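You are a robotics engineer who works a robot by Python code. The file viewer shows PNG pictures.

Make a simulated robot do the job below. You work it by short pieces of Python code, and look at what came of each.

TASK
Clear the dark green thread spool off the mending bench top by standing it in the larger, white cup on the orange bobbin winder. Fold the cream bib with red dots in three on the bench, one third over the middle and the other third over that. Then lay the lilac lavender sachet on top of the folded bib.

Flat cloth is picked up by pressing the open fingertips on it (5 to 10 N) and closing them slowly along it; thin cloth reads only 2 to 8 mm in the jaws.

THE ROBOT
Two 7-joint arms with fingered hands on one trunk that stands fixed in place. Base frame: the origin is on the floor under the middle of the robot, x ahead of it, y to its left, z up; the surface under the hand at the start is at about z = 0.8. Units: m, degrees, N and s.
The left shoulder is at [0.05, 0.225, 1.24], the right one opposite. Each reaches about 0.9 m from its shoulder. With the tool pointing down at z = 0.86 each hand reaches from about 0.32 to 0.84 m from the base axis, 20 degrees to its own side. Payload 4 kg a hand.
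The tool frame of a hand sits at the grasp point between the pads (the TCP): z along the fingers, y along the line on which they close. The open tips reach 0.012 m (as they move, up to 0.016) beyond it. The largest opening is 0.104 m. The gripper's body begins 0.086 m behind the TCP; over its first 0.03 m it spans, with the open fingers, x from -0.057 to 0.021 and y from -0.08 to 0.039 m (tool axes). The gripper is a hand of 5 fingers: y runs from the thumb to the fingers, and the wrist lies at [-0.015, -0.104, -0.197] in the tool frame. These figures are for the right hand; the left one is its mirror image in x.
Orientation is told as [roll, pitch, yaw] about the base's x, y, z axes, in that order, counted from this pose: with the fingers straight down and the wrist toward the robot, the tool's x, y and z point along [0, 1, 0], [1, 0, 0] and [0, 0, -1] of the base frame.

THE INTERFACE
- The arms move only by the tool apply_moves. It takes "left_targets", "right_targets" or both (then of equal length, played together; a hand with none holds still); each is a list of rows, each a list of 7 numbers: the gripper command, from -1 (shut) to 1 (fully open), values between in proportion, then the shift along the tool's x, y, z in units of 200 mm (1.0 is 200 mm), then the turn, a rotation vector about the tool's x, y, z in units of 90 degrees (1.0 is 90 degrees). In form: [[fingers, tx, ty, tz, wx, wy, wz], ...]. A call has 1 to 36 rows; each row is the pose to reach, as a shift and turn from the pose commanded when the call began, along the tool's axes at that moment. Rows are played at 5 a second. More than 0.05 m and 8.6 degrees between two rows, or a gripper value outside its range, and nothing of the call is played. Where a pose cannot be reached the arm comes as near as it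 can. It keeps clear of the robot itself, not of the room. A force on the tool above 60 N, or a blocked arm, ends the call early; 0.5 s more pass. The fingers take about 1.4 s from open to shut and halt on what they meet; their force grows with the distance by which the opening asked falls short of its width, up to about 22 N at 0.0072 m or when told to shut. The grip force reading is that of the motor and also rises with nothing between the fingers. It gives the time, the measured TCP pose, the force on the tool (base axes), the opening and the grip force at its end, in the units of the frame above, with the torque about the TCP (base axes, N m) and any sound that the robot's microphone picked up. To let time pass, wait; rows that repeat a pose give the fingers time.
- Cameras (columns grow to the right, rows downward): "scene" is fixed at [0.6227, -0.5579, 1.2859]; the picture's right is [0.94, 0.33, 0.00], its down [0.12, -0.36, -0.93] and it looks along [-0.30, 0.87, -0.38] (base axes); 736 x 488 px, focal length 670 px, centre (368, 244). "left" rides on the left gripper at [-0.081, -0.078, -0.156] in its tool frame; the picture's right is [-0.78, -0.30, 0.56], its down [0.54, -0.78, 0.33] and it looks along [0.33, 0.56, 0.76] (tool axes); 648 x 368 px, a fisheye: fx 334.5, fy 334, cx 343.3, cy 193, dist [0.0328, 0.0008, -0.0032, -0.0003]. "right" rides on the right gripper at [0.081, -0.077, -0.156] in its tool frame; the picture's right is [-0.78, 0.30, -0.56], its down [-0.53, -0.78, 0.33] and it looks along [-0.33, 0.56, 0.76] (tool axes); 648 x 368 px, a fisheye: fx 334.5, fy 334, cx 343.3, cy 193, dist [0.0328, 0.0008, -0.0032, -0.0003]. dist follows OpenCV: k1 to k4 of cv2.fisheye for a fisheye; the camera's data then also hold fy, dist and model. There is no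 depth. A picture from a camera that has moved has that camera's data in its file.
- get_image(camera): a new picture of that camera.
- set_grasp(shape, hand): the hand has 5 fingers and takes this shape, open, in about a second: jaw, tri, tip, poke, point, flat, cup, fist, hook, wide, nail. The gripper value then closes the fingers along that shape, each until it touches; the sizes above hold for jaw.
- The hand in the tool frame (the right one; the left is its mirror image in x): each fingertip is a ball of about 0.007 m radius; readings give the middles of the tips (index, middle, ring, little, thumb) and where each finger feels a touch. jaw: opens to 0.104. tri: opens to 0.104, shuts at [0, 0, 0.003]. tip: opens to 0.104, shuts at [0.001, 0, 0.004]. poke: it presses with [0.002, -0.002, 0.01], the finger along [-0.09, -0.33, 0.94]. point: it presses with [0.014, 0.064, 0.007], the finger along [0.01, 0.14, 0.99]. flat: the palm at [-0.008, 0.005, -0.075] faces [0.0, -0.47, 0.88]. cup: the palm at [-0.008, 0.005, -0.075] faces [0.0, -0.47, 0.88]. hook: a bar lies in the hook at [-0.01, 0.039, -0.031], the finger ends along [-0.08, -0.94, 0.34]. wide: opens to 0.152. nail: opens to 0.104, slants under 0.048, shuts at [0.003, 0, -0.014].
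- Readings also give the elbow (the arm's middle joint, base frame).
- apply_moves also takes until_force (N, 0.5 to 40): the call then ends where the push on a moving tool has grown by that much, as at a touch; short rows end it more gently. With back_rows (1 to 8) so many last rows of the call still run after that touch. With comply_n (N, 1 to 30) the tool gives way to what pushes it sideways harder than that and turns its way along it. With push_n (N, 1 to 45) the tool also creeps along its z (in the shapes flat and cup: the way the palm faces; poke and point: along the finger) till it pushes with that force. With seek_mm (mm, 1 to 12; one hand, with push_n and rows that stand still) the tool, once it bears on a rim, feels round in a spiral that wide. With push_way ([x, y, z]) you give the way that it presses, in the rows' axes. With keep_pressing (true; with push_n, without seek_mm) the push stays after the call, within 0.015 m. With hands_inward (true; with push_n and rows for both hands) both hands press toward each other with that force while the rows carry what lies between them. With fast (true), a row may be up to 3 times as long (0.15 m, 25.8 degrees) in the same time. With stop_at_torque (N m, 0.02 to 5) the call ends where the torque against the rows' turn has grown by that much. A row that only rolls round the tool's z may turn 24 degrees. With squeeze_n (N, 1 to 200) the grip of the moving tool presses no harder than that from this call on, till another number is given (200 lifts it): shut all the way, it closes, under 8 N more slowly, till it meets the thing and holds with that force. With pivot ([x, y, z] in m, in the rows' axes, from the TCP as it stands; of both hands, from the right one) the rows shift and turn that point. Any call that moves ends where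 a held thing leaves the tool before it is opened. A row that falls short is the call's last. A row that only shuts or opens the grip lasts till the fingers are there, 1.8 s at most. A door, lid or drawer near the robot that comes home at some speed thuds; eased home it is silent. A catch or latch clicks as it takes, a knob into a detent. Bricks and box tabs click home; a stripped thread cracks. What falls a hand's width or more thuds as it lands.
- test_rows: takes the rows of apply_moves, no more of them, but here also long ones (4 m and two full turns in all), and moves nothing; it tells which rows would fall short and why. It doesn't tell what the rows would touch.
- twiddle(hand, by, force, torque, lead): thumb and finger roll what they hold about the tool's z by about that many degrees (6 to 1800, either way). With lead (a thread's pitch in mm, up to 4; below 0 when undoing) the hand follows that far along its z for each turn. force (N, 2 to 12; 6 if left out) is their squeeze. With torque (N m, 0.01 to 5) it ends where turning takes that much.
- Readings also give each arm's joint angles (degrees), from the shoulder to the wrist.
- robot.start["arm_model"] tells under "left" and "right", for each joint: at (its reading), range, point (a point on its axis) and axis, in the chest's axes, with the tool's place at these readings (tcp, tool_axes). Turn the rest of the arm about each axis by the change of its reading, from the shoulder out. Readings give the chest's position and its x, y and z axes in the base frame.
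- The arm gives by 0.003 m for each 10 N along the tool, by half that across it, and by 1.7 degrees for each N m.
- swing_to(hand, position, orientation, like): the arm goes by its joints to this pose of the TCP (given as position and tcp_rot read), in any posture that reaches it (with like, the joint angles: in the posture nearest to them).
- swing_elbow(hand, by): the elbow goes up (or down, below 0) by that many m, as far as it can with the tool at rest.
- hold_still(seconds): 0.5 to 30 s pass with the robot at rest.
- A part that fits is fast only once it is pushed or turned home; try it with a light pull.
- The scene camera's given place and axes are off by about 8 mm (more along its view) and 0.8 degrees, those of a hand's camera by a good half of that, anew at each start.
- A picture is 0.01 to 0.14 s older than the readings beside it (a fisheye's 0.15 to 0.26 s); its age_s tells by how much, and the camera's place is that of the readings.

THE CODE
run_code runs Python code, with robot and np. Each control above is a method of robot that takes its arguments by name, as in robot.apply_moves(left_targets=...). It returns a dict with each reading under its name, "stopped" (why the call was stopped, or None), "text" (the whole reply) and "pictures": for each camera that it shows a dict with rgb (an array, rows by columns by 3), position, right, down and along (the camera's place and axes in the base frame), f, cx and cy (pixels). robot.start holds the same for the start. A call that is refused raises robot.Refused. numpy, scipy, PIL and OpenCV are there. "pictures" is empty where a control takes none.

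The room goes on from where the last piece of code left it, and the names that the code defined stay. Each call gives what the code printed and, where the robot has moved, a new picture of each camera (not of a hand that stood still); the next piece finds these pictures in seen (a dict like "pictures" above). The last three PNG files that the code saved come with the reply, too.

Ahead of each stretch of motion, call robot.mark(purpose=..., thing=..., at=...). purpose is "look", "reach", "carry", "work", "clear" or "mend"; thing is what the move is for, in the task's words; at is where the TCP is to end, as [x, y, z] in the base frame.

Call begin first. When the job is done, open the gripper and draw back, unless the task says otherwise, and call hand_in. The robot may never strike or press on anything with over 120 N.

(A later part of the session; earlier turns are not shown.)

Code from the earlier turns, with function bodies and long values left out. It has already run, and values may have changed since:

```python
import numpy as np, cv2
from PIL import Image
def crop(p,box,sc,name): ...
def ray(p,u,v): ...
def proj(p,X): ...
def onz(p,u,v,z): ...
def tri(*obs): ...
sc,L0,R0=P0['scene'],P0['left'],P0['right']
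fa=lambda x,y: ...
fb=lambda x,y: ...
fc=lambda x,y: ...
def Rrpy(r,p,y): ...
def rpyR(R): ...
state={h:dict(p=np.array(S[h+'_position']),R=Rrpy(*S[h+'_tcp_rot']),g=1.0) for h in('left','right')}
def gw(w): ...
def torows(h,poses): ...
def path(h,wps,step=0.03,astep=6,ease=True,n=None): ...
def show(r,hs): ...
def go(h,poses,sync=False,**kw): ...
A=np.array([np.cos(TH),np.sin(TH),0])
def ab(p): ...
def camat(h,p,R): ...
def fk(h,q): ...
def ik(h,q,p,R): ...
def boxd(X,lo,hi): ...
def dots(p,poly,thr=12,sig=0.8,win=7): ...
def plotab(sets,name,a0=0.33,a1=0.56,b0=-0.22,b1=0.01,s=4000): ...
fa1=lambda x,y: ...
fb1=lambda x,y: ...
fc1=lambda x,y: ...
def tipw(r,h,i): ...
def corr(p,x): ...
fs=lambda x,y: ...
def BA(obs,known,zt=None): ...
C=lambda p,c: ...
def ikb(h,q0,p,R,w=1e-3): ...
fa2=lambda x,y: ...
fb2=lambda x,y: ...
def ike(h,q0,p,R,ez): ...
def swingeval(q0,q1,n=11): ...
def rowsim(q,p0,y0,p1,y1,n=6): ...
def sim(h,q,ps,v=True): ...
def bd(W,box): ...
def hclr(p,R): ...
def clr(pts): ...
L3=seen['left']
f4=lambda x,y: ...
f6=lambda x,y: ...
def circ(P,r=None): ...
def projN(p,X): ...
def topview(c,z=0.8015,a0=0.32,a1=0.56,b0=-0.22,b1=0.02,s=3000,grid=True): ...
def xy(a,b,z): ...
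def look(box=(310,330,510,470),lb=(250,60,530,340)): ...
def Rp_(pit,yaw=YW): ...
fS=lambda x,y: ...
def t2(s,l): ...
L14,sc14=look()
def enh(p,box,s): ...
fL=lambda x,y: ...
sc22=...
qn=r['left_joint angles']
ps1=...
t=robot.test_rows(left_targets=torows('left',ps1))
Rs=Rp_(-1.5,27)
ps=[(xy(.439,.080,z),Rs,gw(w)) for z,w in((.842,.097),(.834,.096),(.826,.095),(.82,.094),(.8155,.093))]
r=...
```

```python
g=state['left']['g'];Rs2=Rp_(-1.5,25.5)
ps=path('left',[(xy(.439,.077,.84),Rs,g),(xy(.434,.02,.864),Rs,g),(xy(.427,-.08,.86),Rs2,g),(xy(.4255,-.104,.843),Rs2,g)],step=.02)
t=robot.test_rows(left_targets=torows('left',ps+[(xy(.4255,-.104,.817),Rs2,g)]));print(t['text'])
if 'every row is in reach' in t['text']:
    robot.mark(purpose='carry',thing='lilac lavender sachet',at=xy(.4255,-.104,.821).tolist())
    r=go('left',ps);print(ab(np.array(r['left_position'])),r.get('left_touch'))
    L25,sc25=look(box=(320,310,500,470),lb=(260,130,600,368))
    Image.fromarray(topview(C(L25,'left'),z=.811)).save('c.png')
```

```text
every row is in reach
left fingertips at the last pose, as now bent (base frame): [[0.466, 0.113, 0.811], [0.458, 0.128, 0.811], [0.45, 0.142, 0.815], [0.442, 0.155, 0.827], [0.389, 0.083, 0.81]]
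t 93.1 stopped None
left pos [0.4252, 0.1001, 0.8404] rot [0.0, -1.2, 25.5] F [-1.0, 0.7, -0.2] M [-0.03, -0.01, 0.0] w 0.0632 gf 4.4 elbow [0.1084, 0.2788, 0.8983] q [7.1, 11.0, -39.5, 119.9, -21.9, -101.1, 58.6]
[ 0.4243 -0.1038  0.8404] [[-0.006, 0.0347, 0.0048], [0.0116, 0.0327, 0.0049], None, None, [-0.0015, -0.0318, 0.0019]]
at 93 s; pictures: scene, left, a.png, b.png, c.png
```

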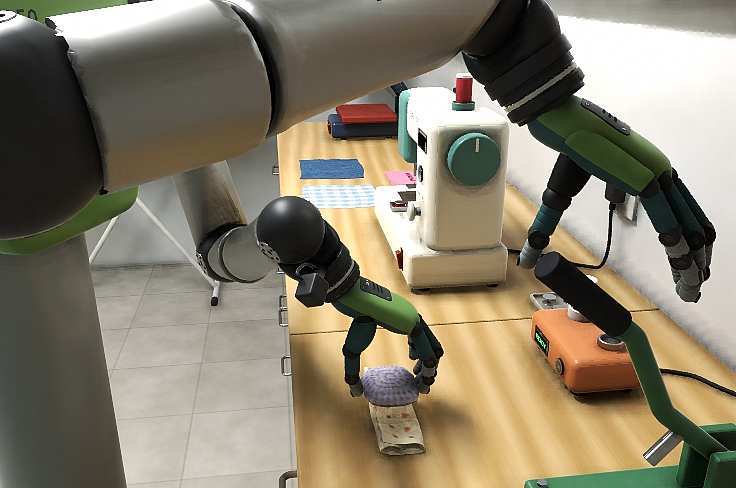

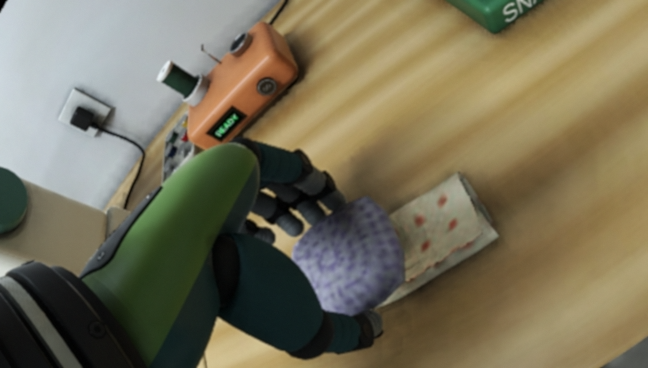

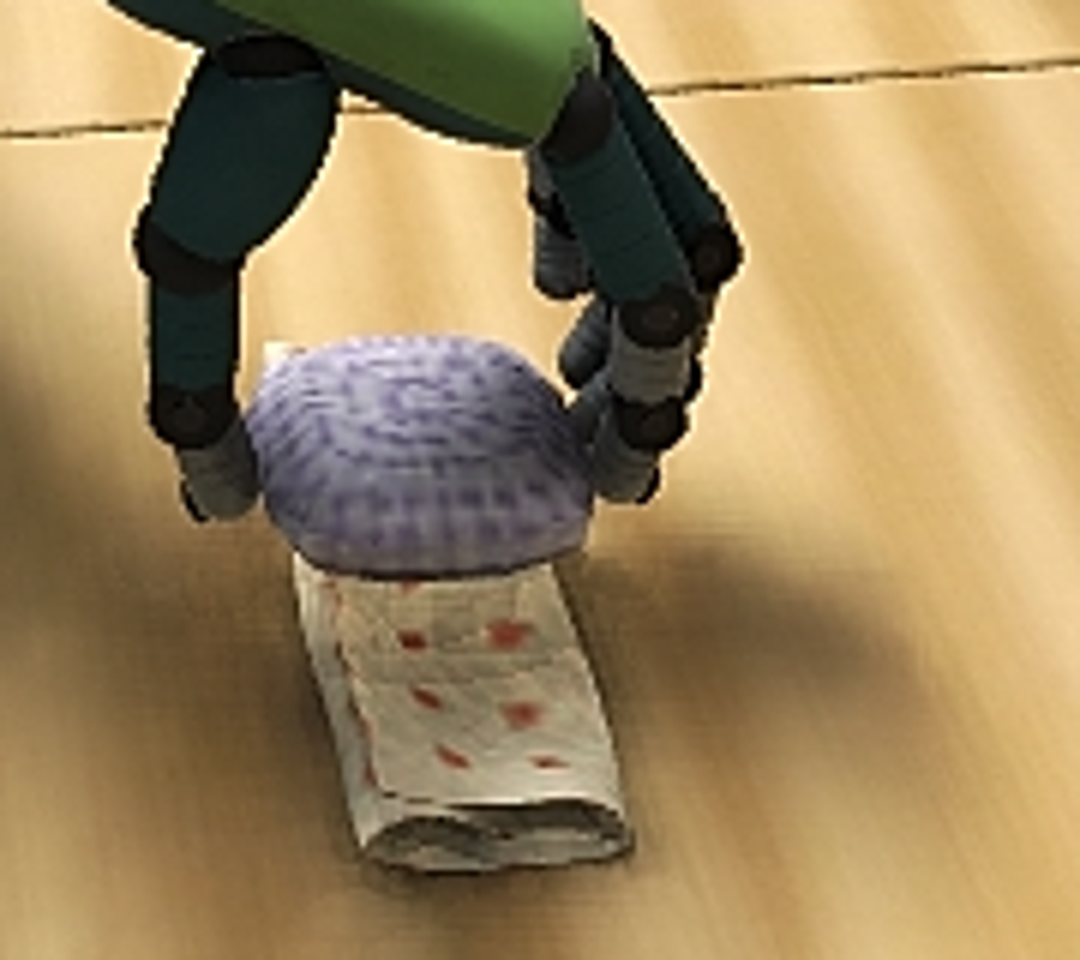

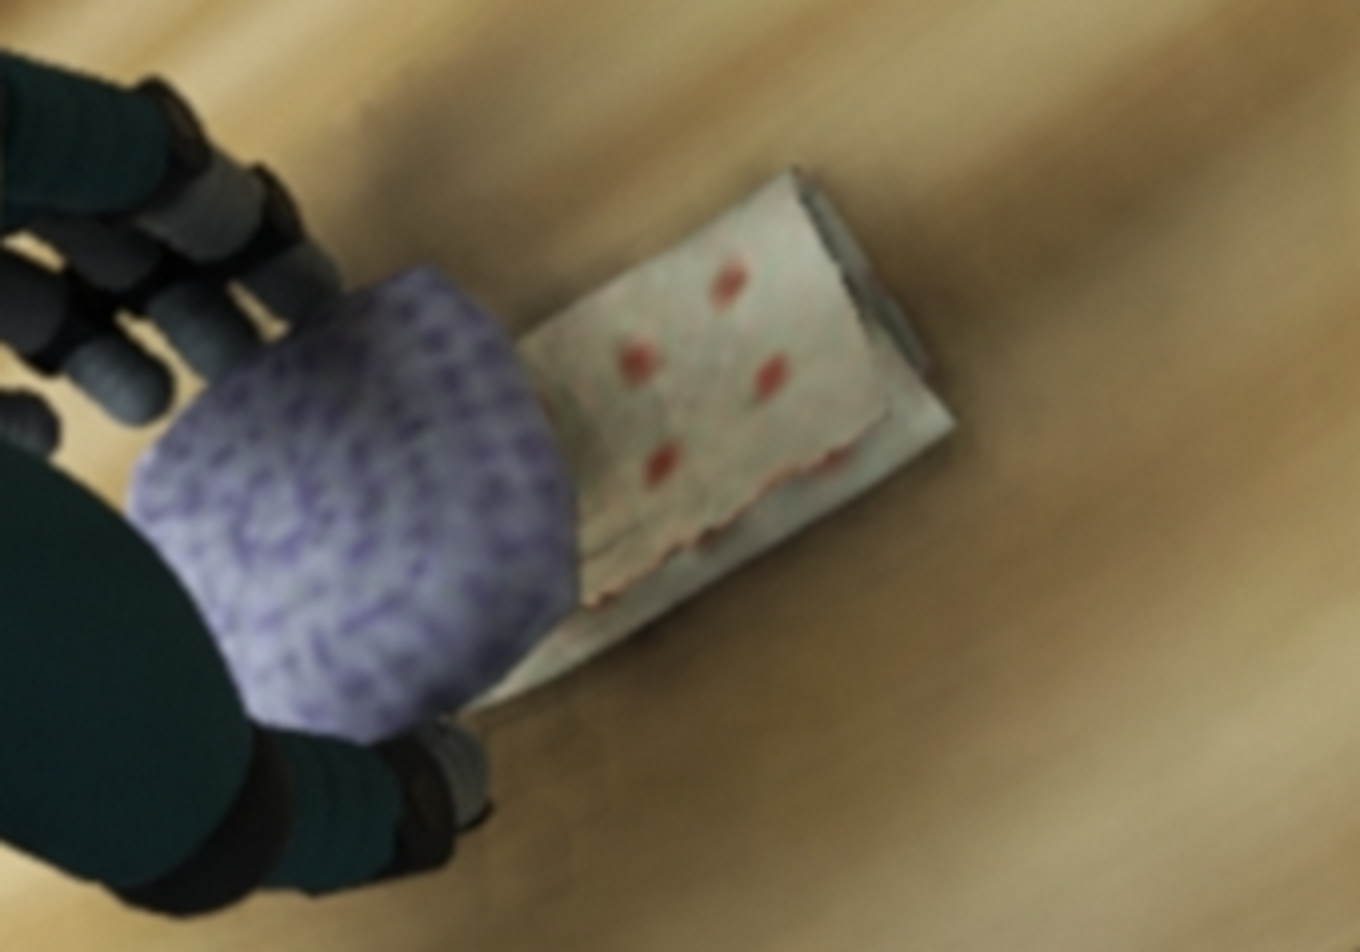

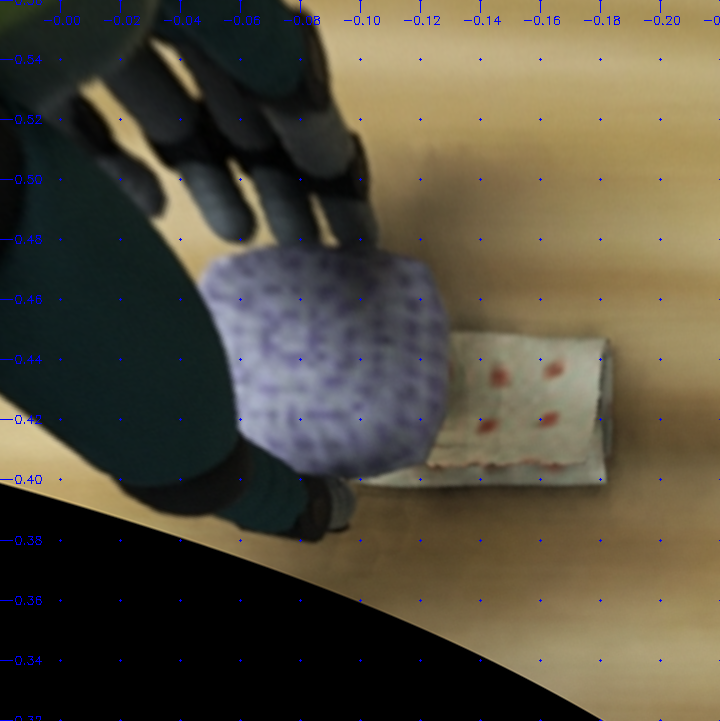

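```python
ps=[(xy(.426,-.104,z),Rs2,g) for z in(.838,.833,.829,.826,.824,.8225)]
r=go('left',ps,until_force=1.8);print(ab(np.array(r['left_position'])),r.get('left_touch'))
L26,sc26=look(box=(330,350,470,470),lb=(260,130,600,368))
```

```text
t 94.6 stopped None
left pos [0.4271, 0.1002, 0.8187] rot [0.1, -1.1, 25.4] F [0.4, 0.3, -0.1] M [0.05, 0.0, 0.04] w 0.0628 gf 3.1 elbow [0.1021, 0.279, 0.8978] q [5.7, 11.5, -39.5, 117.6, -22.3, -97.6, 60.1]
[ 0.426  -0.1046  0.8187] [[-0.0055, 0.0338, 0.0049], [0.0119, 0.0339, 0.0056], None, None, [-0.0005, -0.0324, 0.0021]]
at 95 s; pictures: scene, left, a.png, b.png
```

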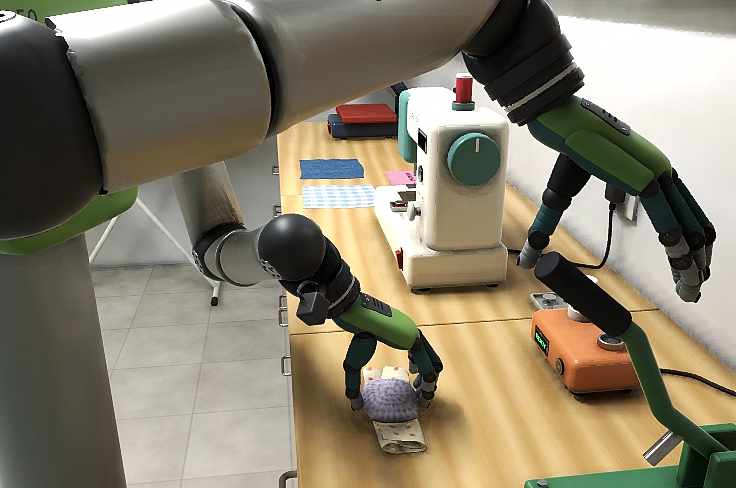

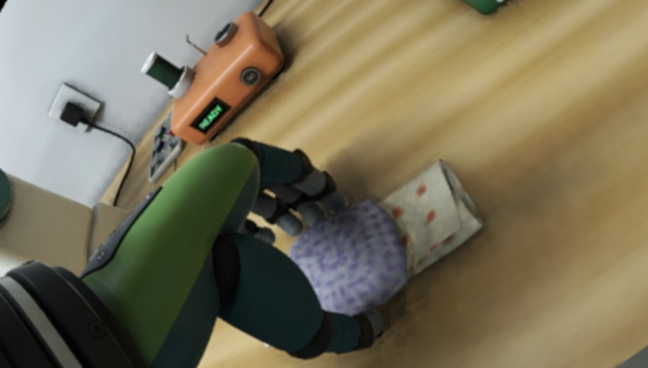

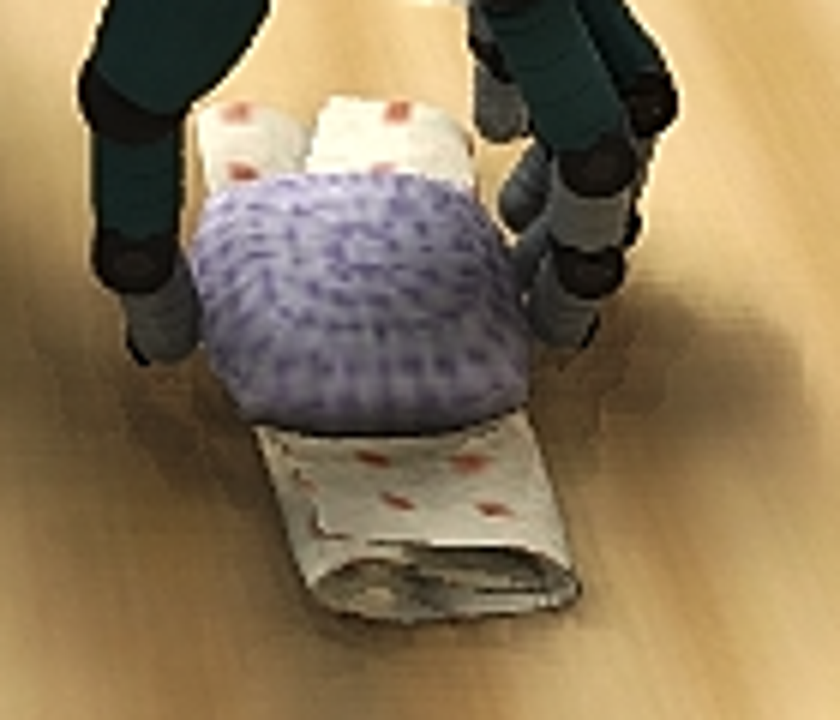

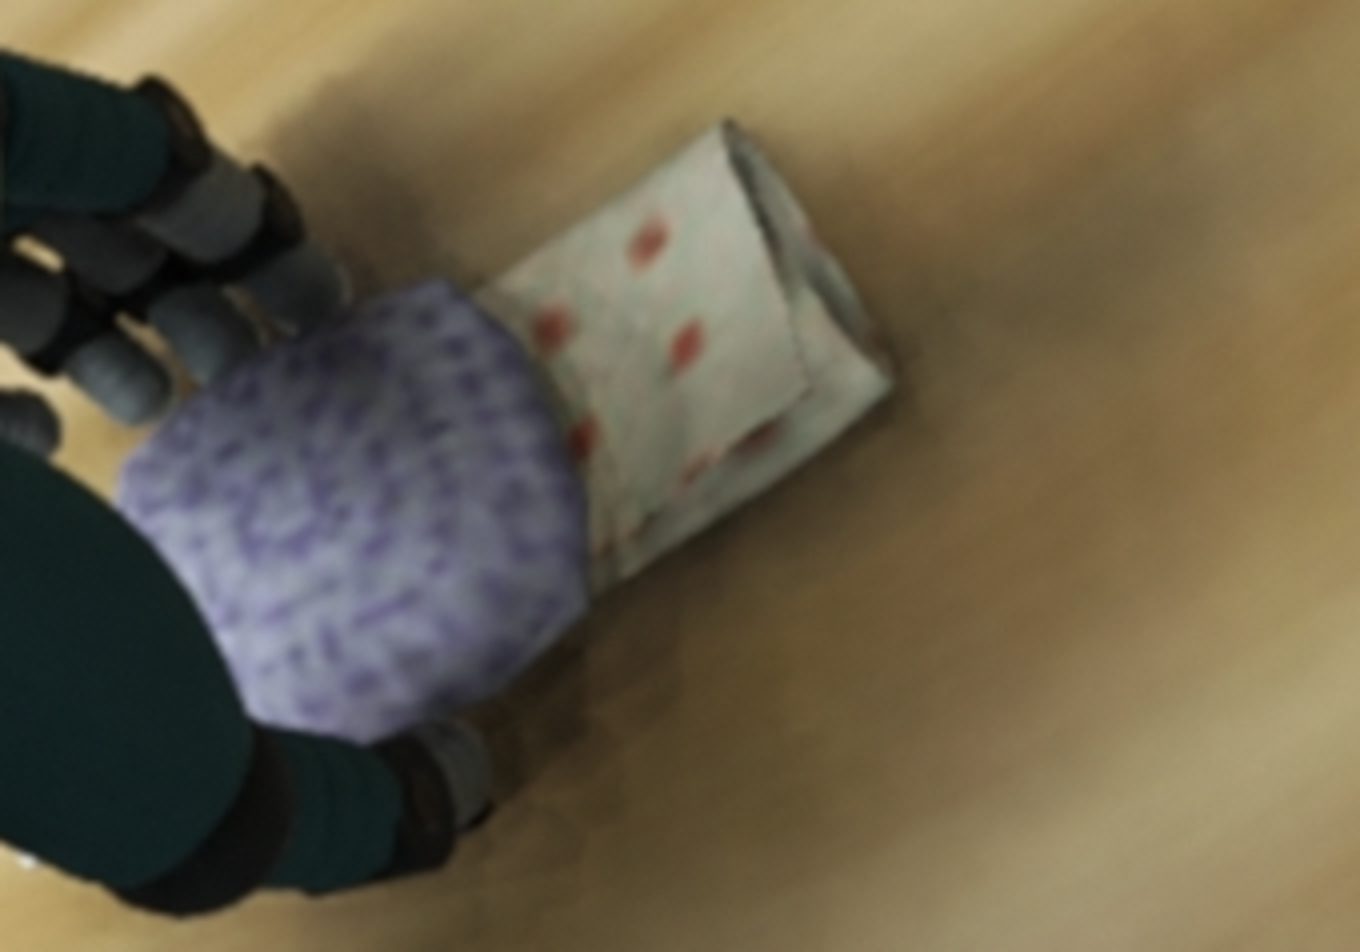

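```python
p0=state['left']['p'].copy()
ps1=[(p0+[0,0,dz],Rs2,gw(w)) for dz,w in((.0003,.07),(.0006,.08),(.001,.09),(.003,.098),(.012,.102),(.028,.104))]
keep=dict(state['left']);state['left'].update(p=ps1[-1][0],g=1.0)
end=xy(.40,-.04,.95)
ps2=path('left',[(p0+[0,0,.065],Rp_(-6,23),1),(end,Rp_(-18,15),1)],step=.025)
state['left'].update(keep)
sim('left',r['left_joint angles'],ps2)
t=robot.test_rows(left_targets=torows('left',ps1+ps2));print(t['text'])
if 'every row is in reach' in t['text']:
    robot.mark(purpose='clear',thing='lilac lavender sachet',at=end.tolist())
    r=go('left',ps1+ps2,squeeze_n=200)
    L27,sc27=look(box=(330,350,470,470),lb=(260,130,600,368))
    Image.fromarray(np.hstack([topview(C(L27,'left'),z=.811),topview(C(sc27,'scene'),z=.811)])).save('c.png')
```

```text
[ 0.426  -0.104   0.8644] [ 0. -3. 25.] 1.0 [   8.   11.  -40.  123.  -23. -103.   57.] 0.0 arm 0.296 hand 0.05
[ 0.426  -0.104   0.8828] [-0. -5. 23.] 1.0 [   9.   11.  -41.  125.  -24. -105.   55.] 0.0 arm 0.293 hand 0.065
[ 0.425  -0.1015  0.9009] [ 0. -8. 22.] 1.0 [  10.   12.  -42.  128.  -26. -105.   54.] 0.0 arm 0.29 hand 0.068
[ 0.4205 -0.0905  0.9184] [ -0. -11.  20.] 1.0 [   9.   14.  -43.  133.  -27. -105.   53.] 0.0 arm 0.288 hand 0.076
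[ 0.4135 -0.0733  0.9332] [ -0. -14.  18.] 1.0 [   8.   18.  -44.  138.  -28. -105.   52.] 0.0 arm 0.288 hand 0.091
[ 0.4059 -0.0546  0.9438] [ -0. -16.  16.] 1.0 [   6.   21.  -45.  143.  -29. -104.   52.] 0.0 arm 0.291 hand 0.108
[ 0.4  -0.04  0.95] [  0. -18.  15.] 1.0 [   3.   24.  -45.  144.  -30. -102.   52.] 0.0361 arm 0.294 hand 0.119
left hand would fall short: row 13 (row 13: joint 4 at its end (1 is at the shoulder); short by 0.009 m and 1.0 degrees; no clear posture reaches the last pose from here; it does with the tool turned by [-4.0, 14.0, 0.0] degrees about the base axes)
left fingertips at the last pose, as now bent (base frame): [[0.414, 0.15, 0.955], [0.409, 0.166, 0.955], [0.405, 0.182, 0.959], [0.394, 0.194, 0.97], [0.341, 0.137, 0.933]]
at 95 s; pictures: scene
```

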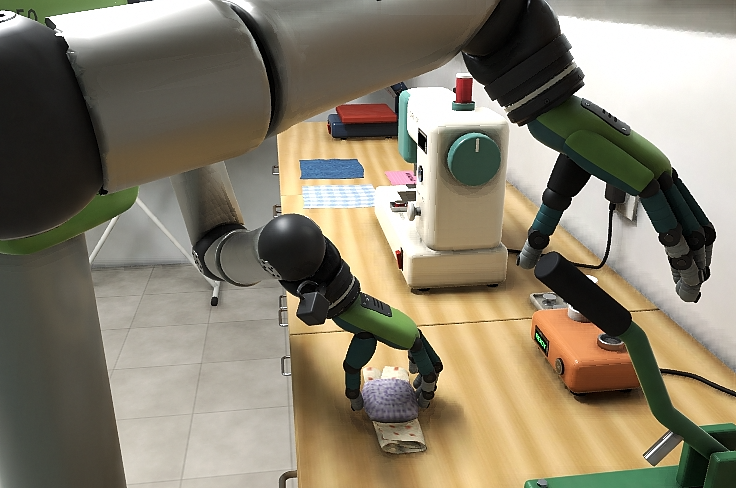

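```python
keep=dict(state['left']);state['left'].update(p=ps1[-1][0],g=1.0)
end=xy(.44,-.06,.96)
ps2=path('left',[(p0+[0,0,.065],Rp_(-5,22),1),(end,Rp_(-14,12),1)],step=.025)
state['left'].update(keep)
sim('left',r['left_joint angles'],ps2)
t=robot.test_rows(left_targets=torows('left',ps1+ps2));print(t['text'])
if 'every row is in reach' in t['text']:
    robot.mark(purpose='clear',thing='lilac lavender sachet',at=end.tolist())
    r=go('left',ps1+ps2,squeeze_n=200)
    L27,sc27=look(box=(330,350,470,470),lb=(260,20,600,368))
    Image.fromarray(np.hstack([topview(C(L27,'left'),z=.811),topview(C(sc27,'scene'),z=.811)])).save('c.png')
```

```text
[ 0.426  -0.104   0.8658] [ 0. -3. 24.] 1.0 [   8.   11.  -40.  123.  -22. -104.   56.] 0.0 arm 0.295 hand 0.051
[ 0.426 -0.104  0.887] [-0. -5. 22.] 1.0 [  10.   12.  -41.  126.  -23. -105.   54.] 0.0 arm 0.29 hand 0.066
[ 0.4274 -0.0997  0.9097] [ 0. -7. 19.] 1.0 [  11.   13.  -41.  130.  -23. -106.   52.] 0.0001 arm 0.283 hand 0.067
[ 0.4312 -0.0875  0.9313] [ -0. -10.  17.] 1.0 [  11.   16.  -40.  134.  -21. -105.   49.] 0.0 arm 0.274 hand 0.075
[ 0.4361 -0.0723  0.9488] [ -0. -12.  14.] 1.0 [  11.   19.  -38.  138.  -19. -104.   47.] 0.0 arm 0.266 hand 0.087
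[ 0.44 -0.06  0.96] [  0. -14.  12.] 1.0 [  10.   21.  -36.  141.  -16. -103.   46.] 0.0 arm 0.261 hand 0.098
every row is in reach
left fingertips at the last pose, as now bent (base frame): [[0.46, 0.149, 0.962], [0.455, 0.165, 0.962], [0.452, 0.181, 0.966], [0.442, 0.194, 0.977], [0.384, 0.139, 0.945]]
t 98.7 stopped None
left pos [0.4201, 0.1462, 0.9573] rot [0.0, -13.6, 12.0] F [-0.4, -0.6, -0.4] M [0.02, 0.0, -0.03] w 0.1043 gf 0.1 elbow [0.1244, 0.3414, 0.9215] q [10.2, 21.6, -36.1, 140.6, -15.9, -102.7, 46.0]
at 99 s; pictures: scene, left, a.png, b.png, c.png
```

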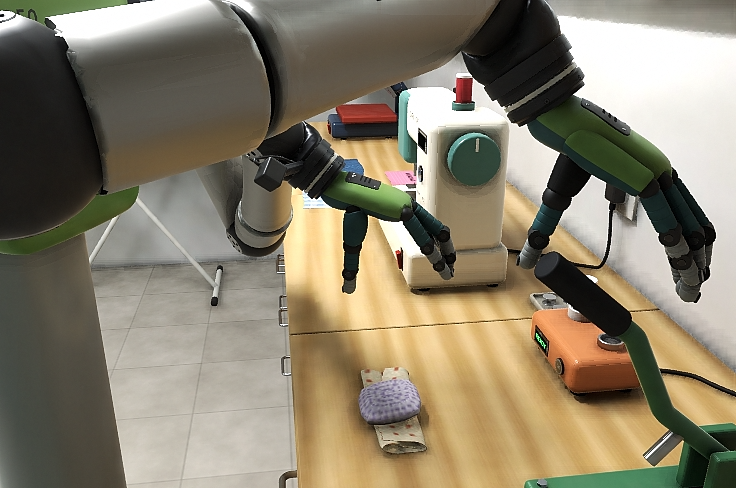

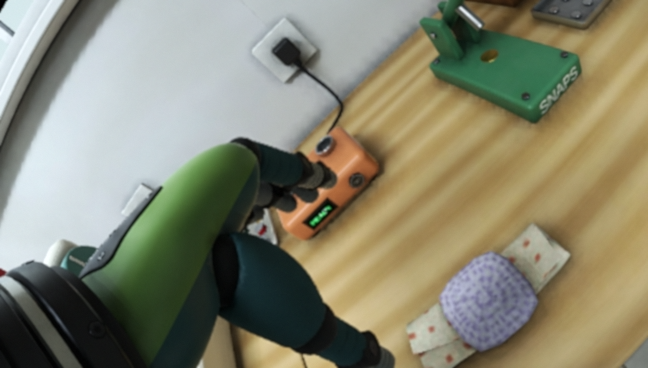

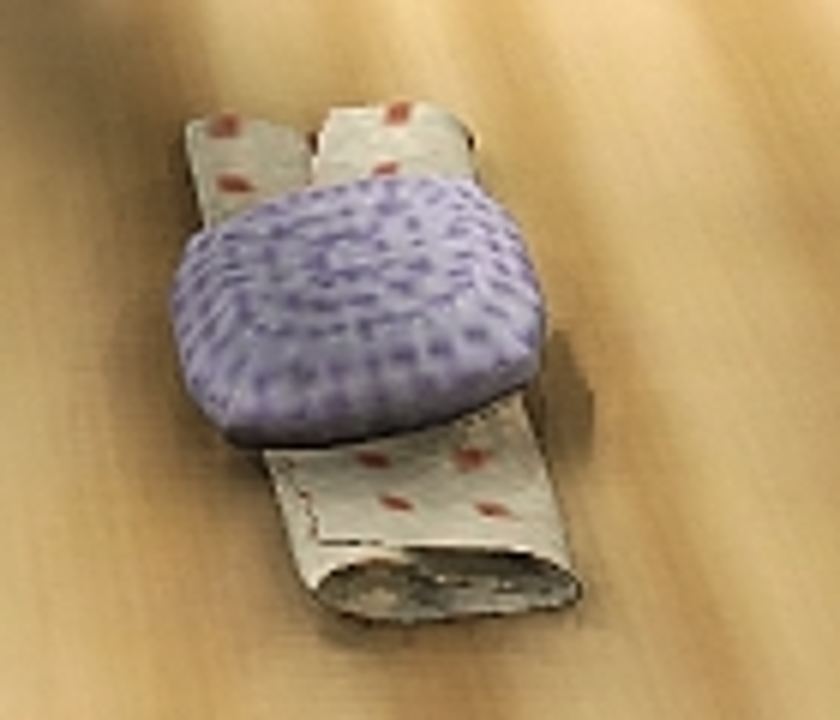

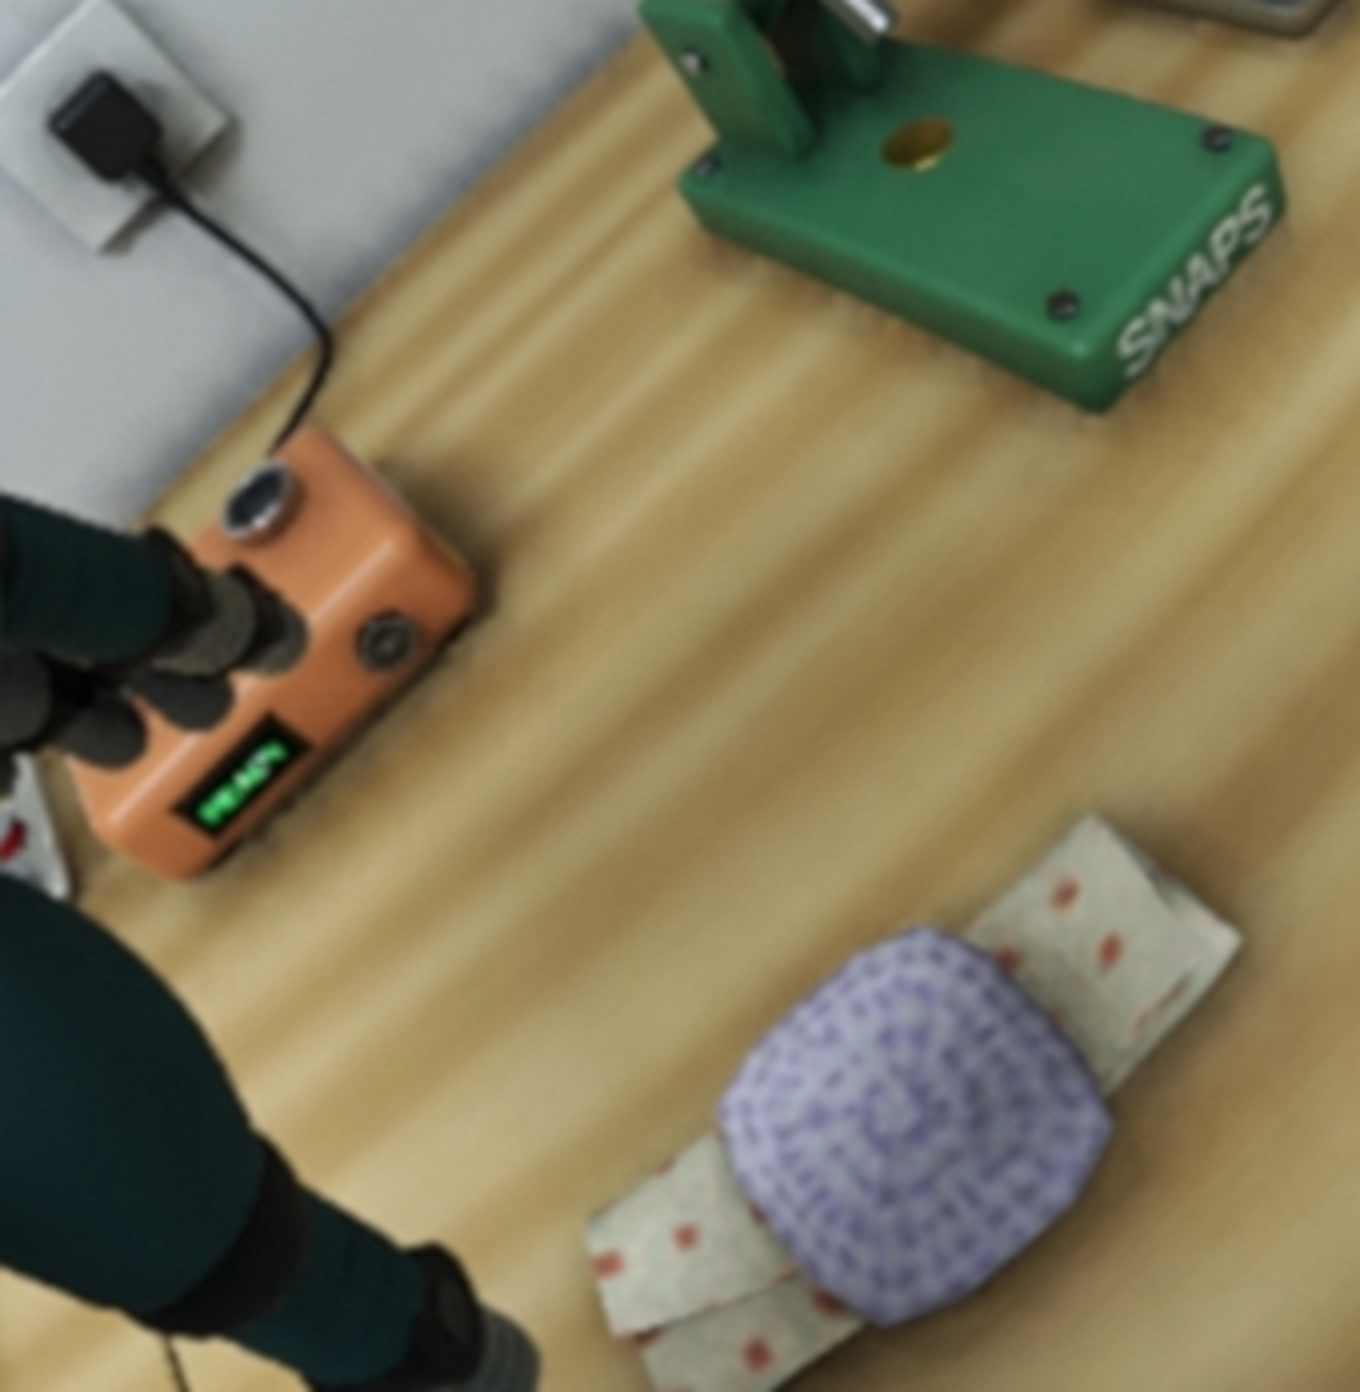

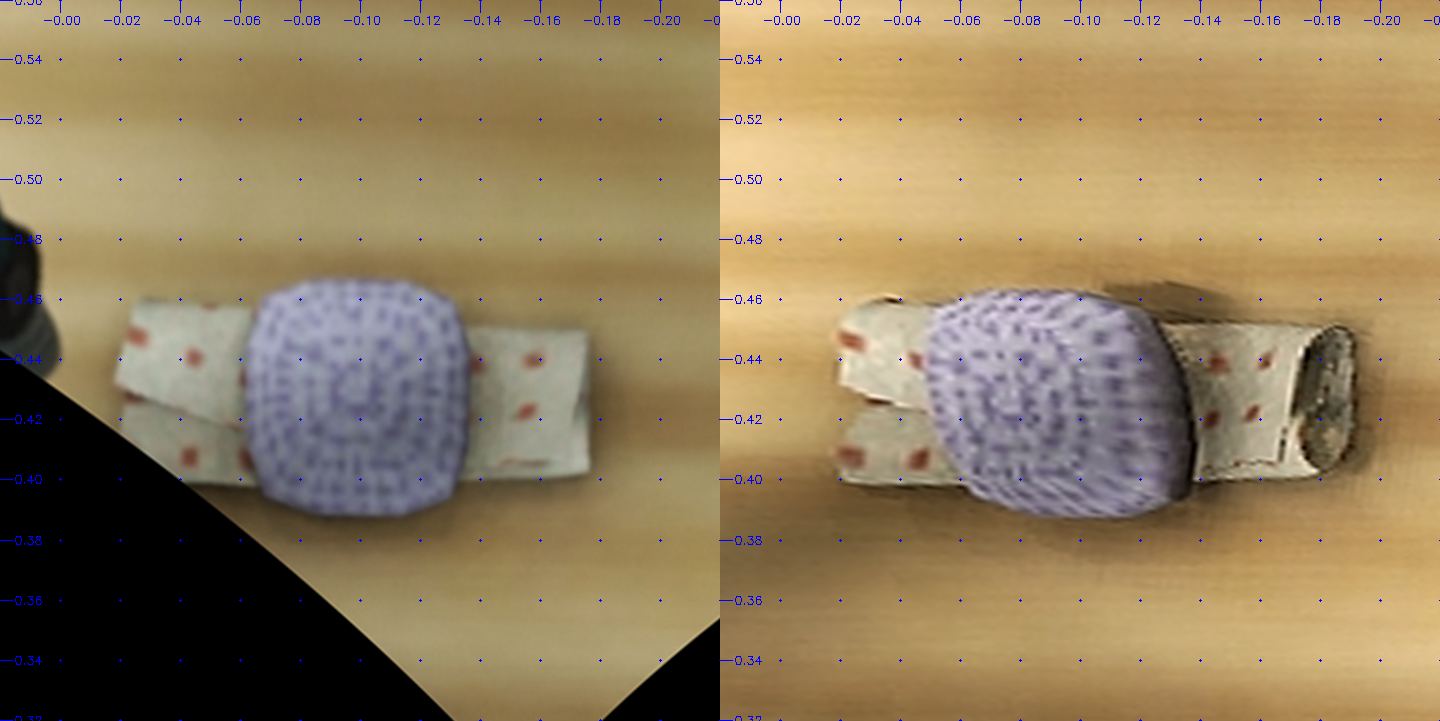

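```python
cs=C(sc27,'scene');cl=C(L27,'left')
fS=lambda x,y:(330+(x+.5)/6-.5,350+(y+.5)/6-.5);fL=lambda x,y:(260+(x+.5)/4-.5,20+(y+.5)/4-.5)
for n,s,l in(('top flap left corner',(328,108),(617,1336)),('top dot row8 left',(398,112),(608,1264)),('top dot row8 2nd',(386,170),(686,1237)),('flap1 dot 2nd',(234,184),(757,1354)),('flap1 dot row1',(311,141),(645,1336)),('right dot row8',(397,502),(1110,950)),('right dot row7',(492,510),(1064,893)),('crease1 R',(310,585),(1241,940)),('crease2 R',(580,585),(1096,813)),('sachet top',(338,255),(895,1112))): print(n,*t2(s,l))
crop(sc27,(350,358,420,400),16,'a.png');crop(L27,(395,290,490,368),12,'b.png')
```

```text
top flap left corner [ 0.4319 -0.0184  0.8104] [0.0003, 0.0003]
top dot row8 left [ 0.4463 -0.0266  0.8133] [0.0005, 0.0005]
top dot row8 2nd [ 0.4404 -0.0446  0.8105] [0.0004, 0.0004]
flap1 dot 2nd [ 0.408  -0.0427  0.8089] [0.0006, 0.0006]
flap1 dot row1 [ 0.4284 -0.0228  0.8057] [0.0013, 0.0013]
right dot row8 [ 0.4231 -0.1556  0.8101] [0.0002, 0.0002]
right dot row7 [ 0.441  -0.1584  0.8085] [0.0005, 0.0005]
crease1 R [ 0.4032 -0.1761  0.8093] [0.0002, 0.0002]
crease2 R [ 0.4525 -0.1778  0.8044] [0.0008, 0.0008]
sachet top [ 0.4218 -0.0993  0.828 ] [0.0013, 0.0013]
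at 99 s; pictures: a.png, b.png
```

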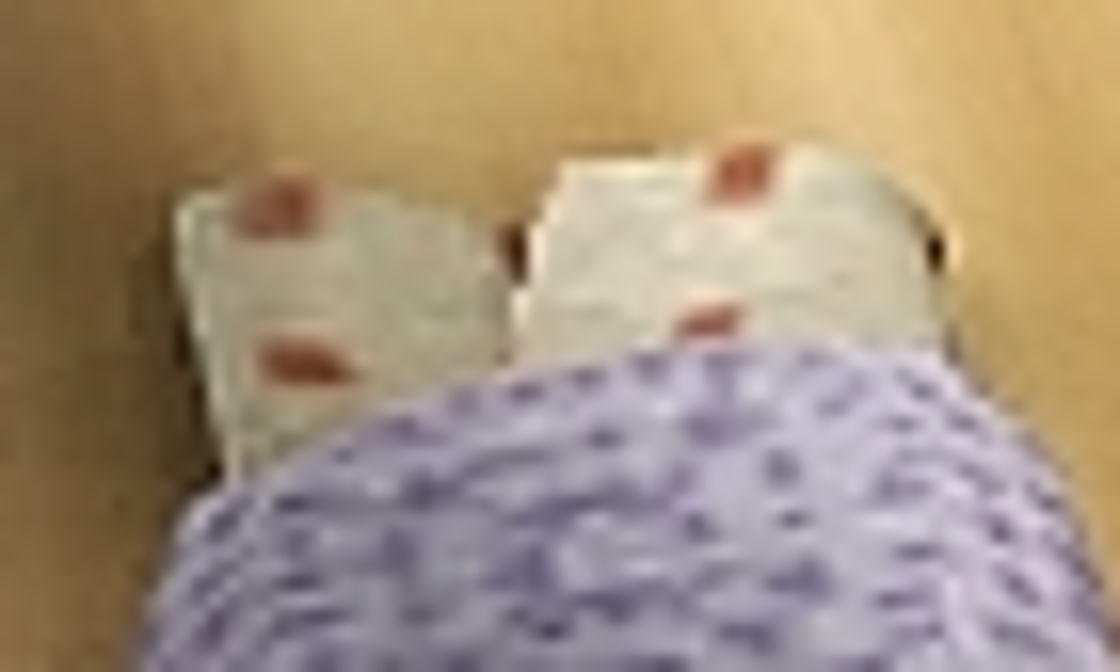

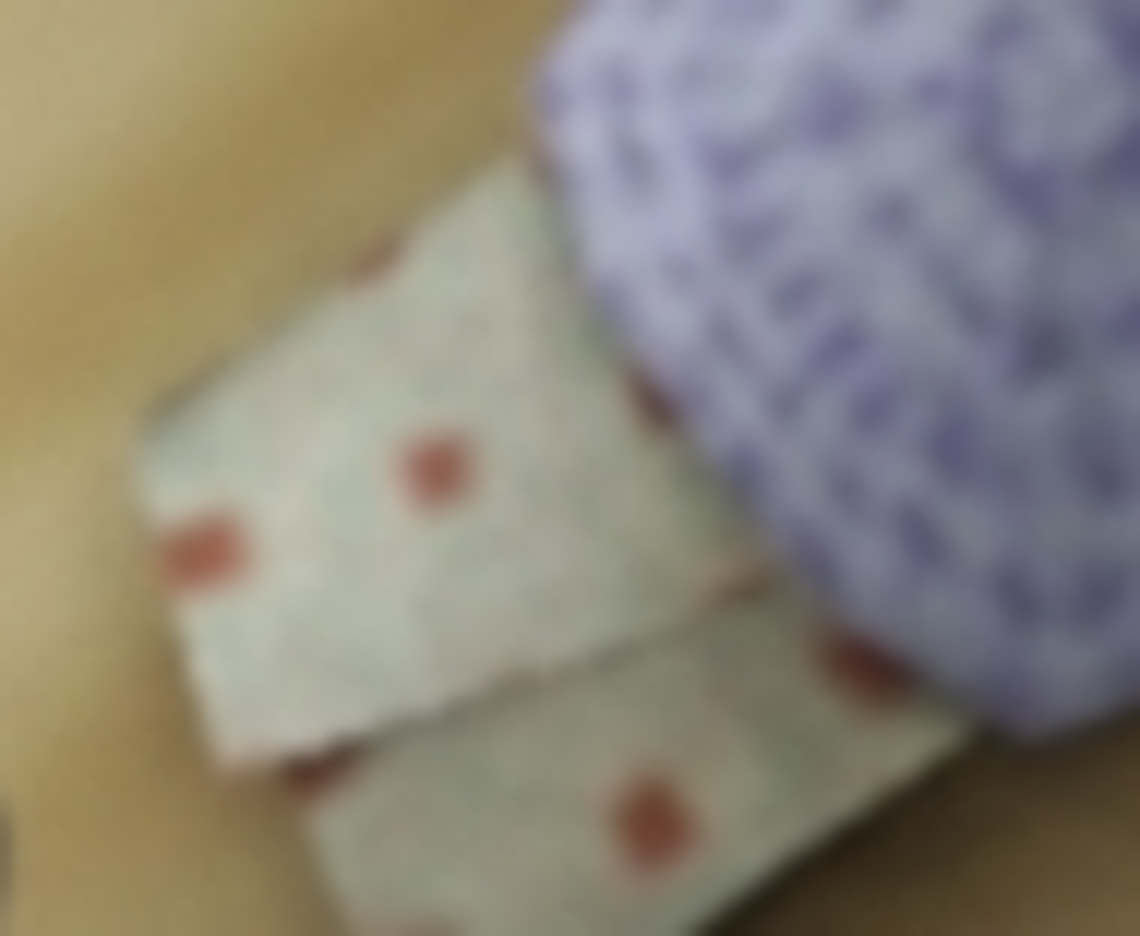

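```python
Rs3=Rp_(-6,26)
gp=xy(.4255,-.103,.823)
ps=path('left',[(xy(.428,-.100,.885),Rp_(-7,24),gw(.1)),(gp+[0,0,.022],Rs3,gw(.097)),(gp,Rs3,gw(.093))],step=.02)
t=robot.test_rows(left_targets=torows('left',ps));print(t['text'])
if 'every row is in reach' in t['text']:
    robot.mark(purpose='mend',thing='lilac lavender sachet',at=gp.tolist())
    r=go('left',ps);print(ab(np.array(r['left_position'])),[ab(tipw(r,'left',i)) for i in range(5)])
    L28,sc28=look(box=(330,350,470,470),lb=(260,130,600,368))
```

```text
every row is in reach
left fingertips at the last pose, as now bent (base frame): [[0.481, 0.122, 0.822], [0.473, 0.137, 0.822], [0.466, 0.152, 0.826], [0.454, 0.162, 0.843], [0.371, 0.075, 0.813]]
t 100.8 stopped None
left pos [0.4247, 0.1002, 0.8197] rot [0.3, -5.6, 25.6] F [-0.3, -0.5, 0.2] M [-0.01, 0.02, -0.01] w 0.0942 gf 0.0 elbow [0.095, 0.2907, 0.898] q [4.9, 12.9, -42.7, 117.9, -27.1, -96.0, 63.0]
[ 0.4239 -0.1035  0.8197] [array([ 0.4768, -0.1115,  0.8209]), array([ 0.478 , -0.094 ,  0.8213]), array([ 0.4791, -0.078 ,  0.8241]), array([ 0.4757, -0.0617,  0.8407]), array([ 0.3701, -0.1019,  0.8113])]
at 101 s; pictures: scene, left, a.png, b.png
```

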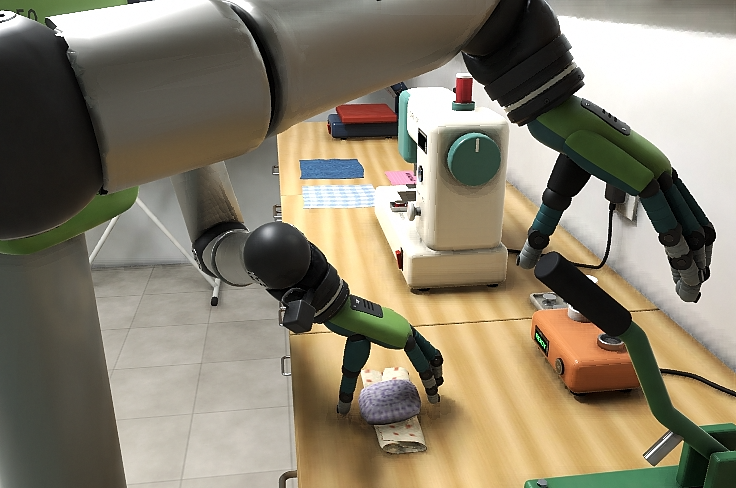

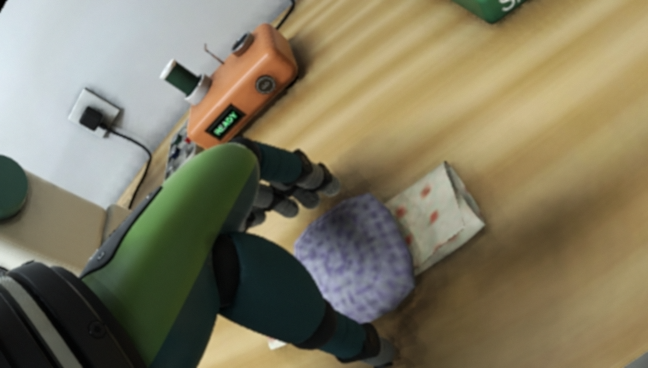

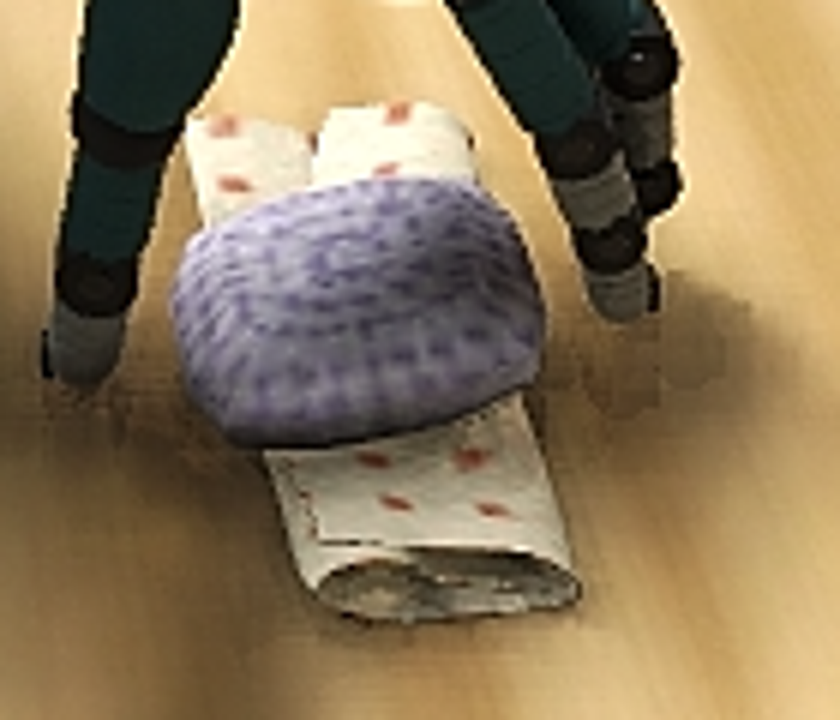

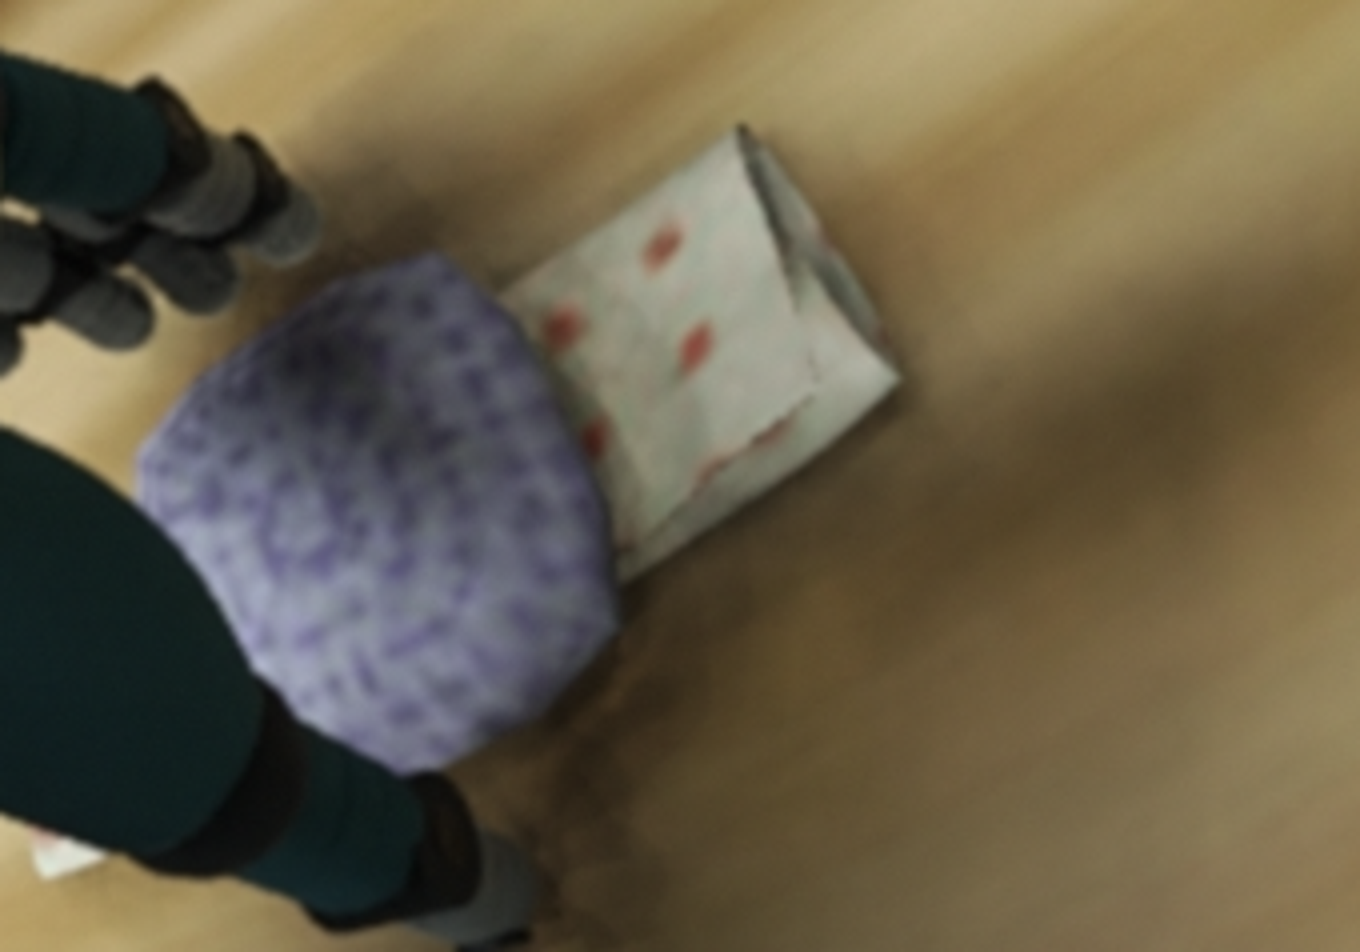

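```python
p0=state['left']['p']+A*.001;R_=state['left']['R'];g=gw(.062)
r=go('left',[(p0,R_,gw(.078)),(p0,R_,g)],squeeze_n=4);print(r.get('left_touch'))
if r['left_gripper_width']>0.06 and r['left_grip_force']>2:
    Rs4=Rp_(-1,25.5)
    robot.mark(purpose='mend',thing='lilac lavender sachet',at=xy(.426,-.078,.82).tolist())
    ps=path('left',[(p0+[0,0,.018],Rp_(-3,26),g),(xy(.437,-.091,.851),Rs4,g),(xy(.447,-.078,.846),Rs4,g)],step=.012)
    r=go('left',ps);print(ab(np.array(r['left_position'])),r.get('left_touch'))
L29,sc29=look(box=(330,340,470,470),lb=(260,130,600,368))
```

```text
t 102.1 stopped None
left pos [0.4277, 0.1015, 0.8188] rot [0.2, -5.7, 25.6] F [-0.4, -0.3, -0.3] M [0.0, -0.02, 0.02] w 0.0708 gf 4.2 elbow [0.0941, 0.2902, 0.8969] q [5.1, 12.9, -42.5, 117.9, -26.9, -96.0, 62.9]
[[-0.0063, 0.0352, 0.0023], [0.0112, 0.034, 0.0028], [0.0246, 0.0324, 0.0024], None, [-0.0002, -0.0373, 0.0043]]
t 103.8 stopped None
left pos [0.4322, 0.1331, 0.8434] rot [0.2, -0.5, 25.4] F [0.4, 0.0, -0.1] M [0.01, 0.02, 0.01] w 0.0635 gf 3.8 elbow [0.1085, 0.3006, 0.9038] q [7.2, 14.8, -35.5, 121.6, -17.0, -100.3, 57.1]
[ 0.4455 -0.0776  0.8434] [[-0.0057, 0.0319, 0.0015], [0.0116, 0.032, 0.0017], None, None, [0.0003, -0.0344, 0.0045]]
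at 104 s; pictures: scene, left, a.png, b.png
```

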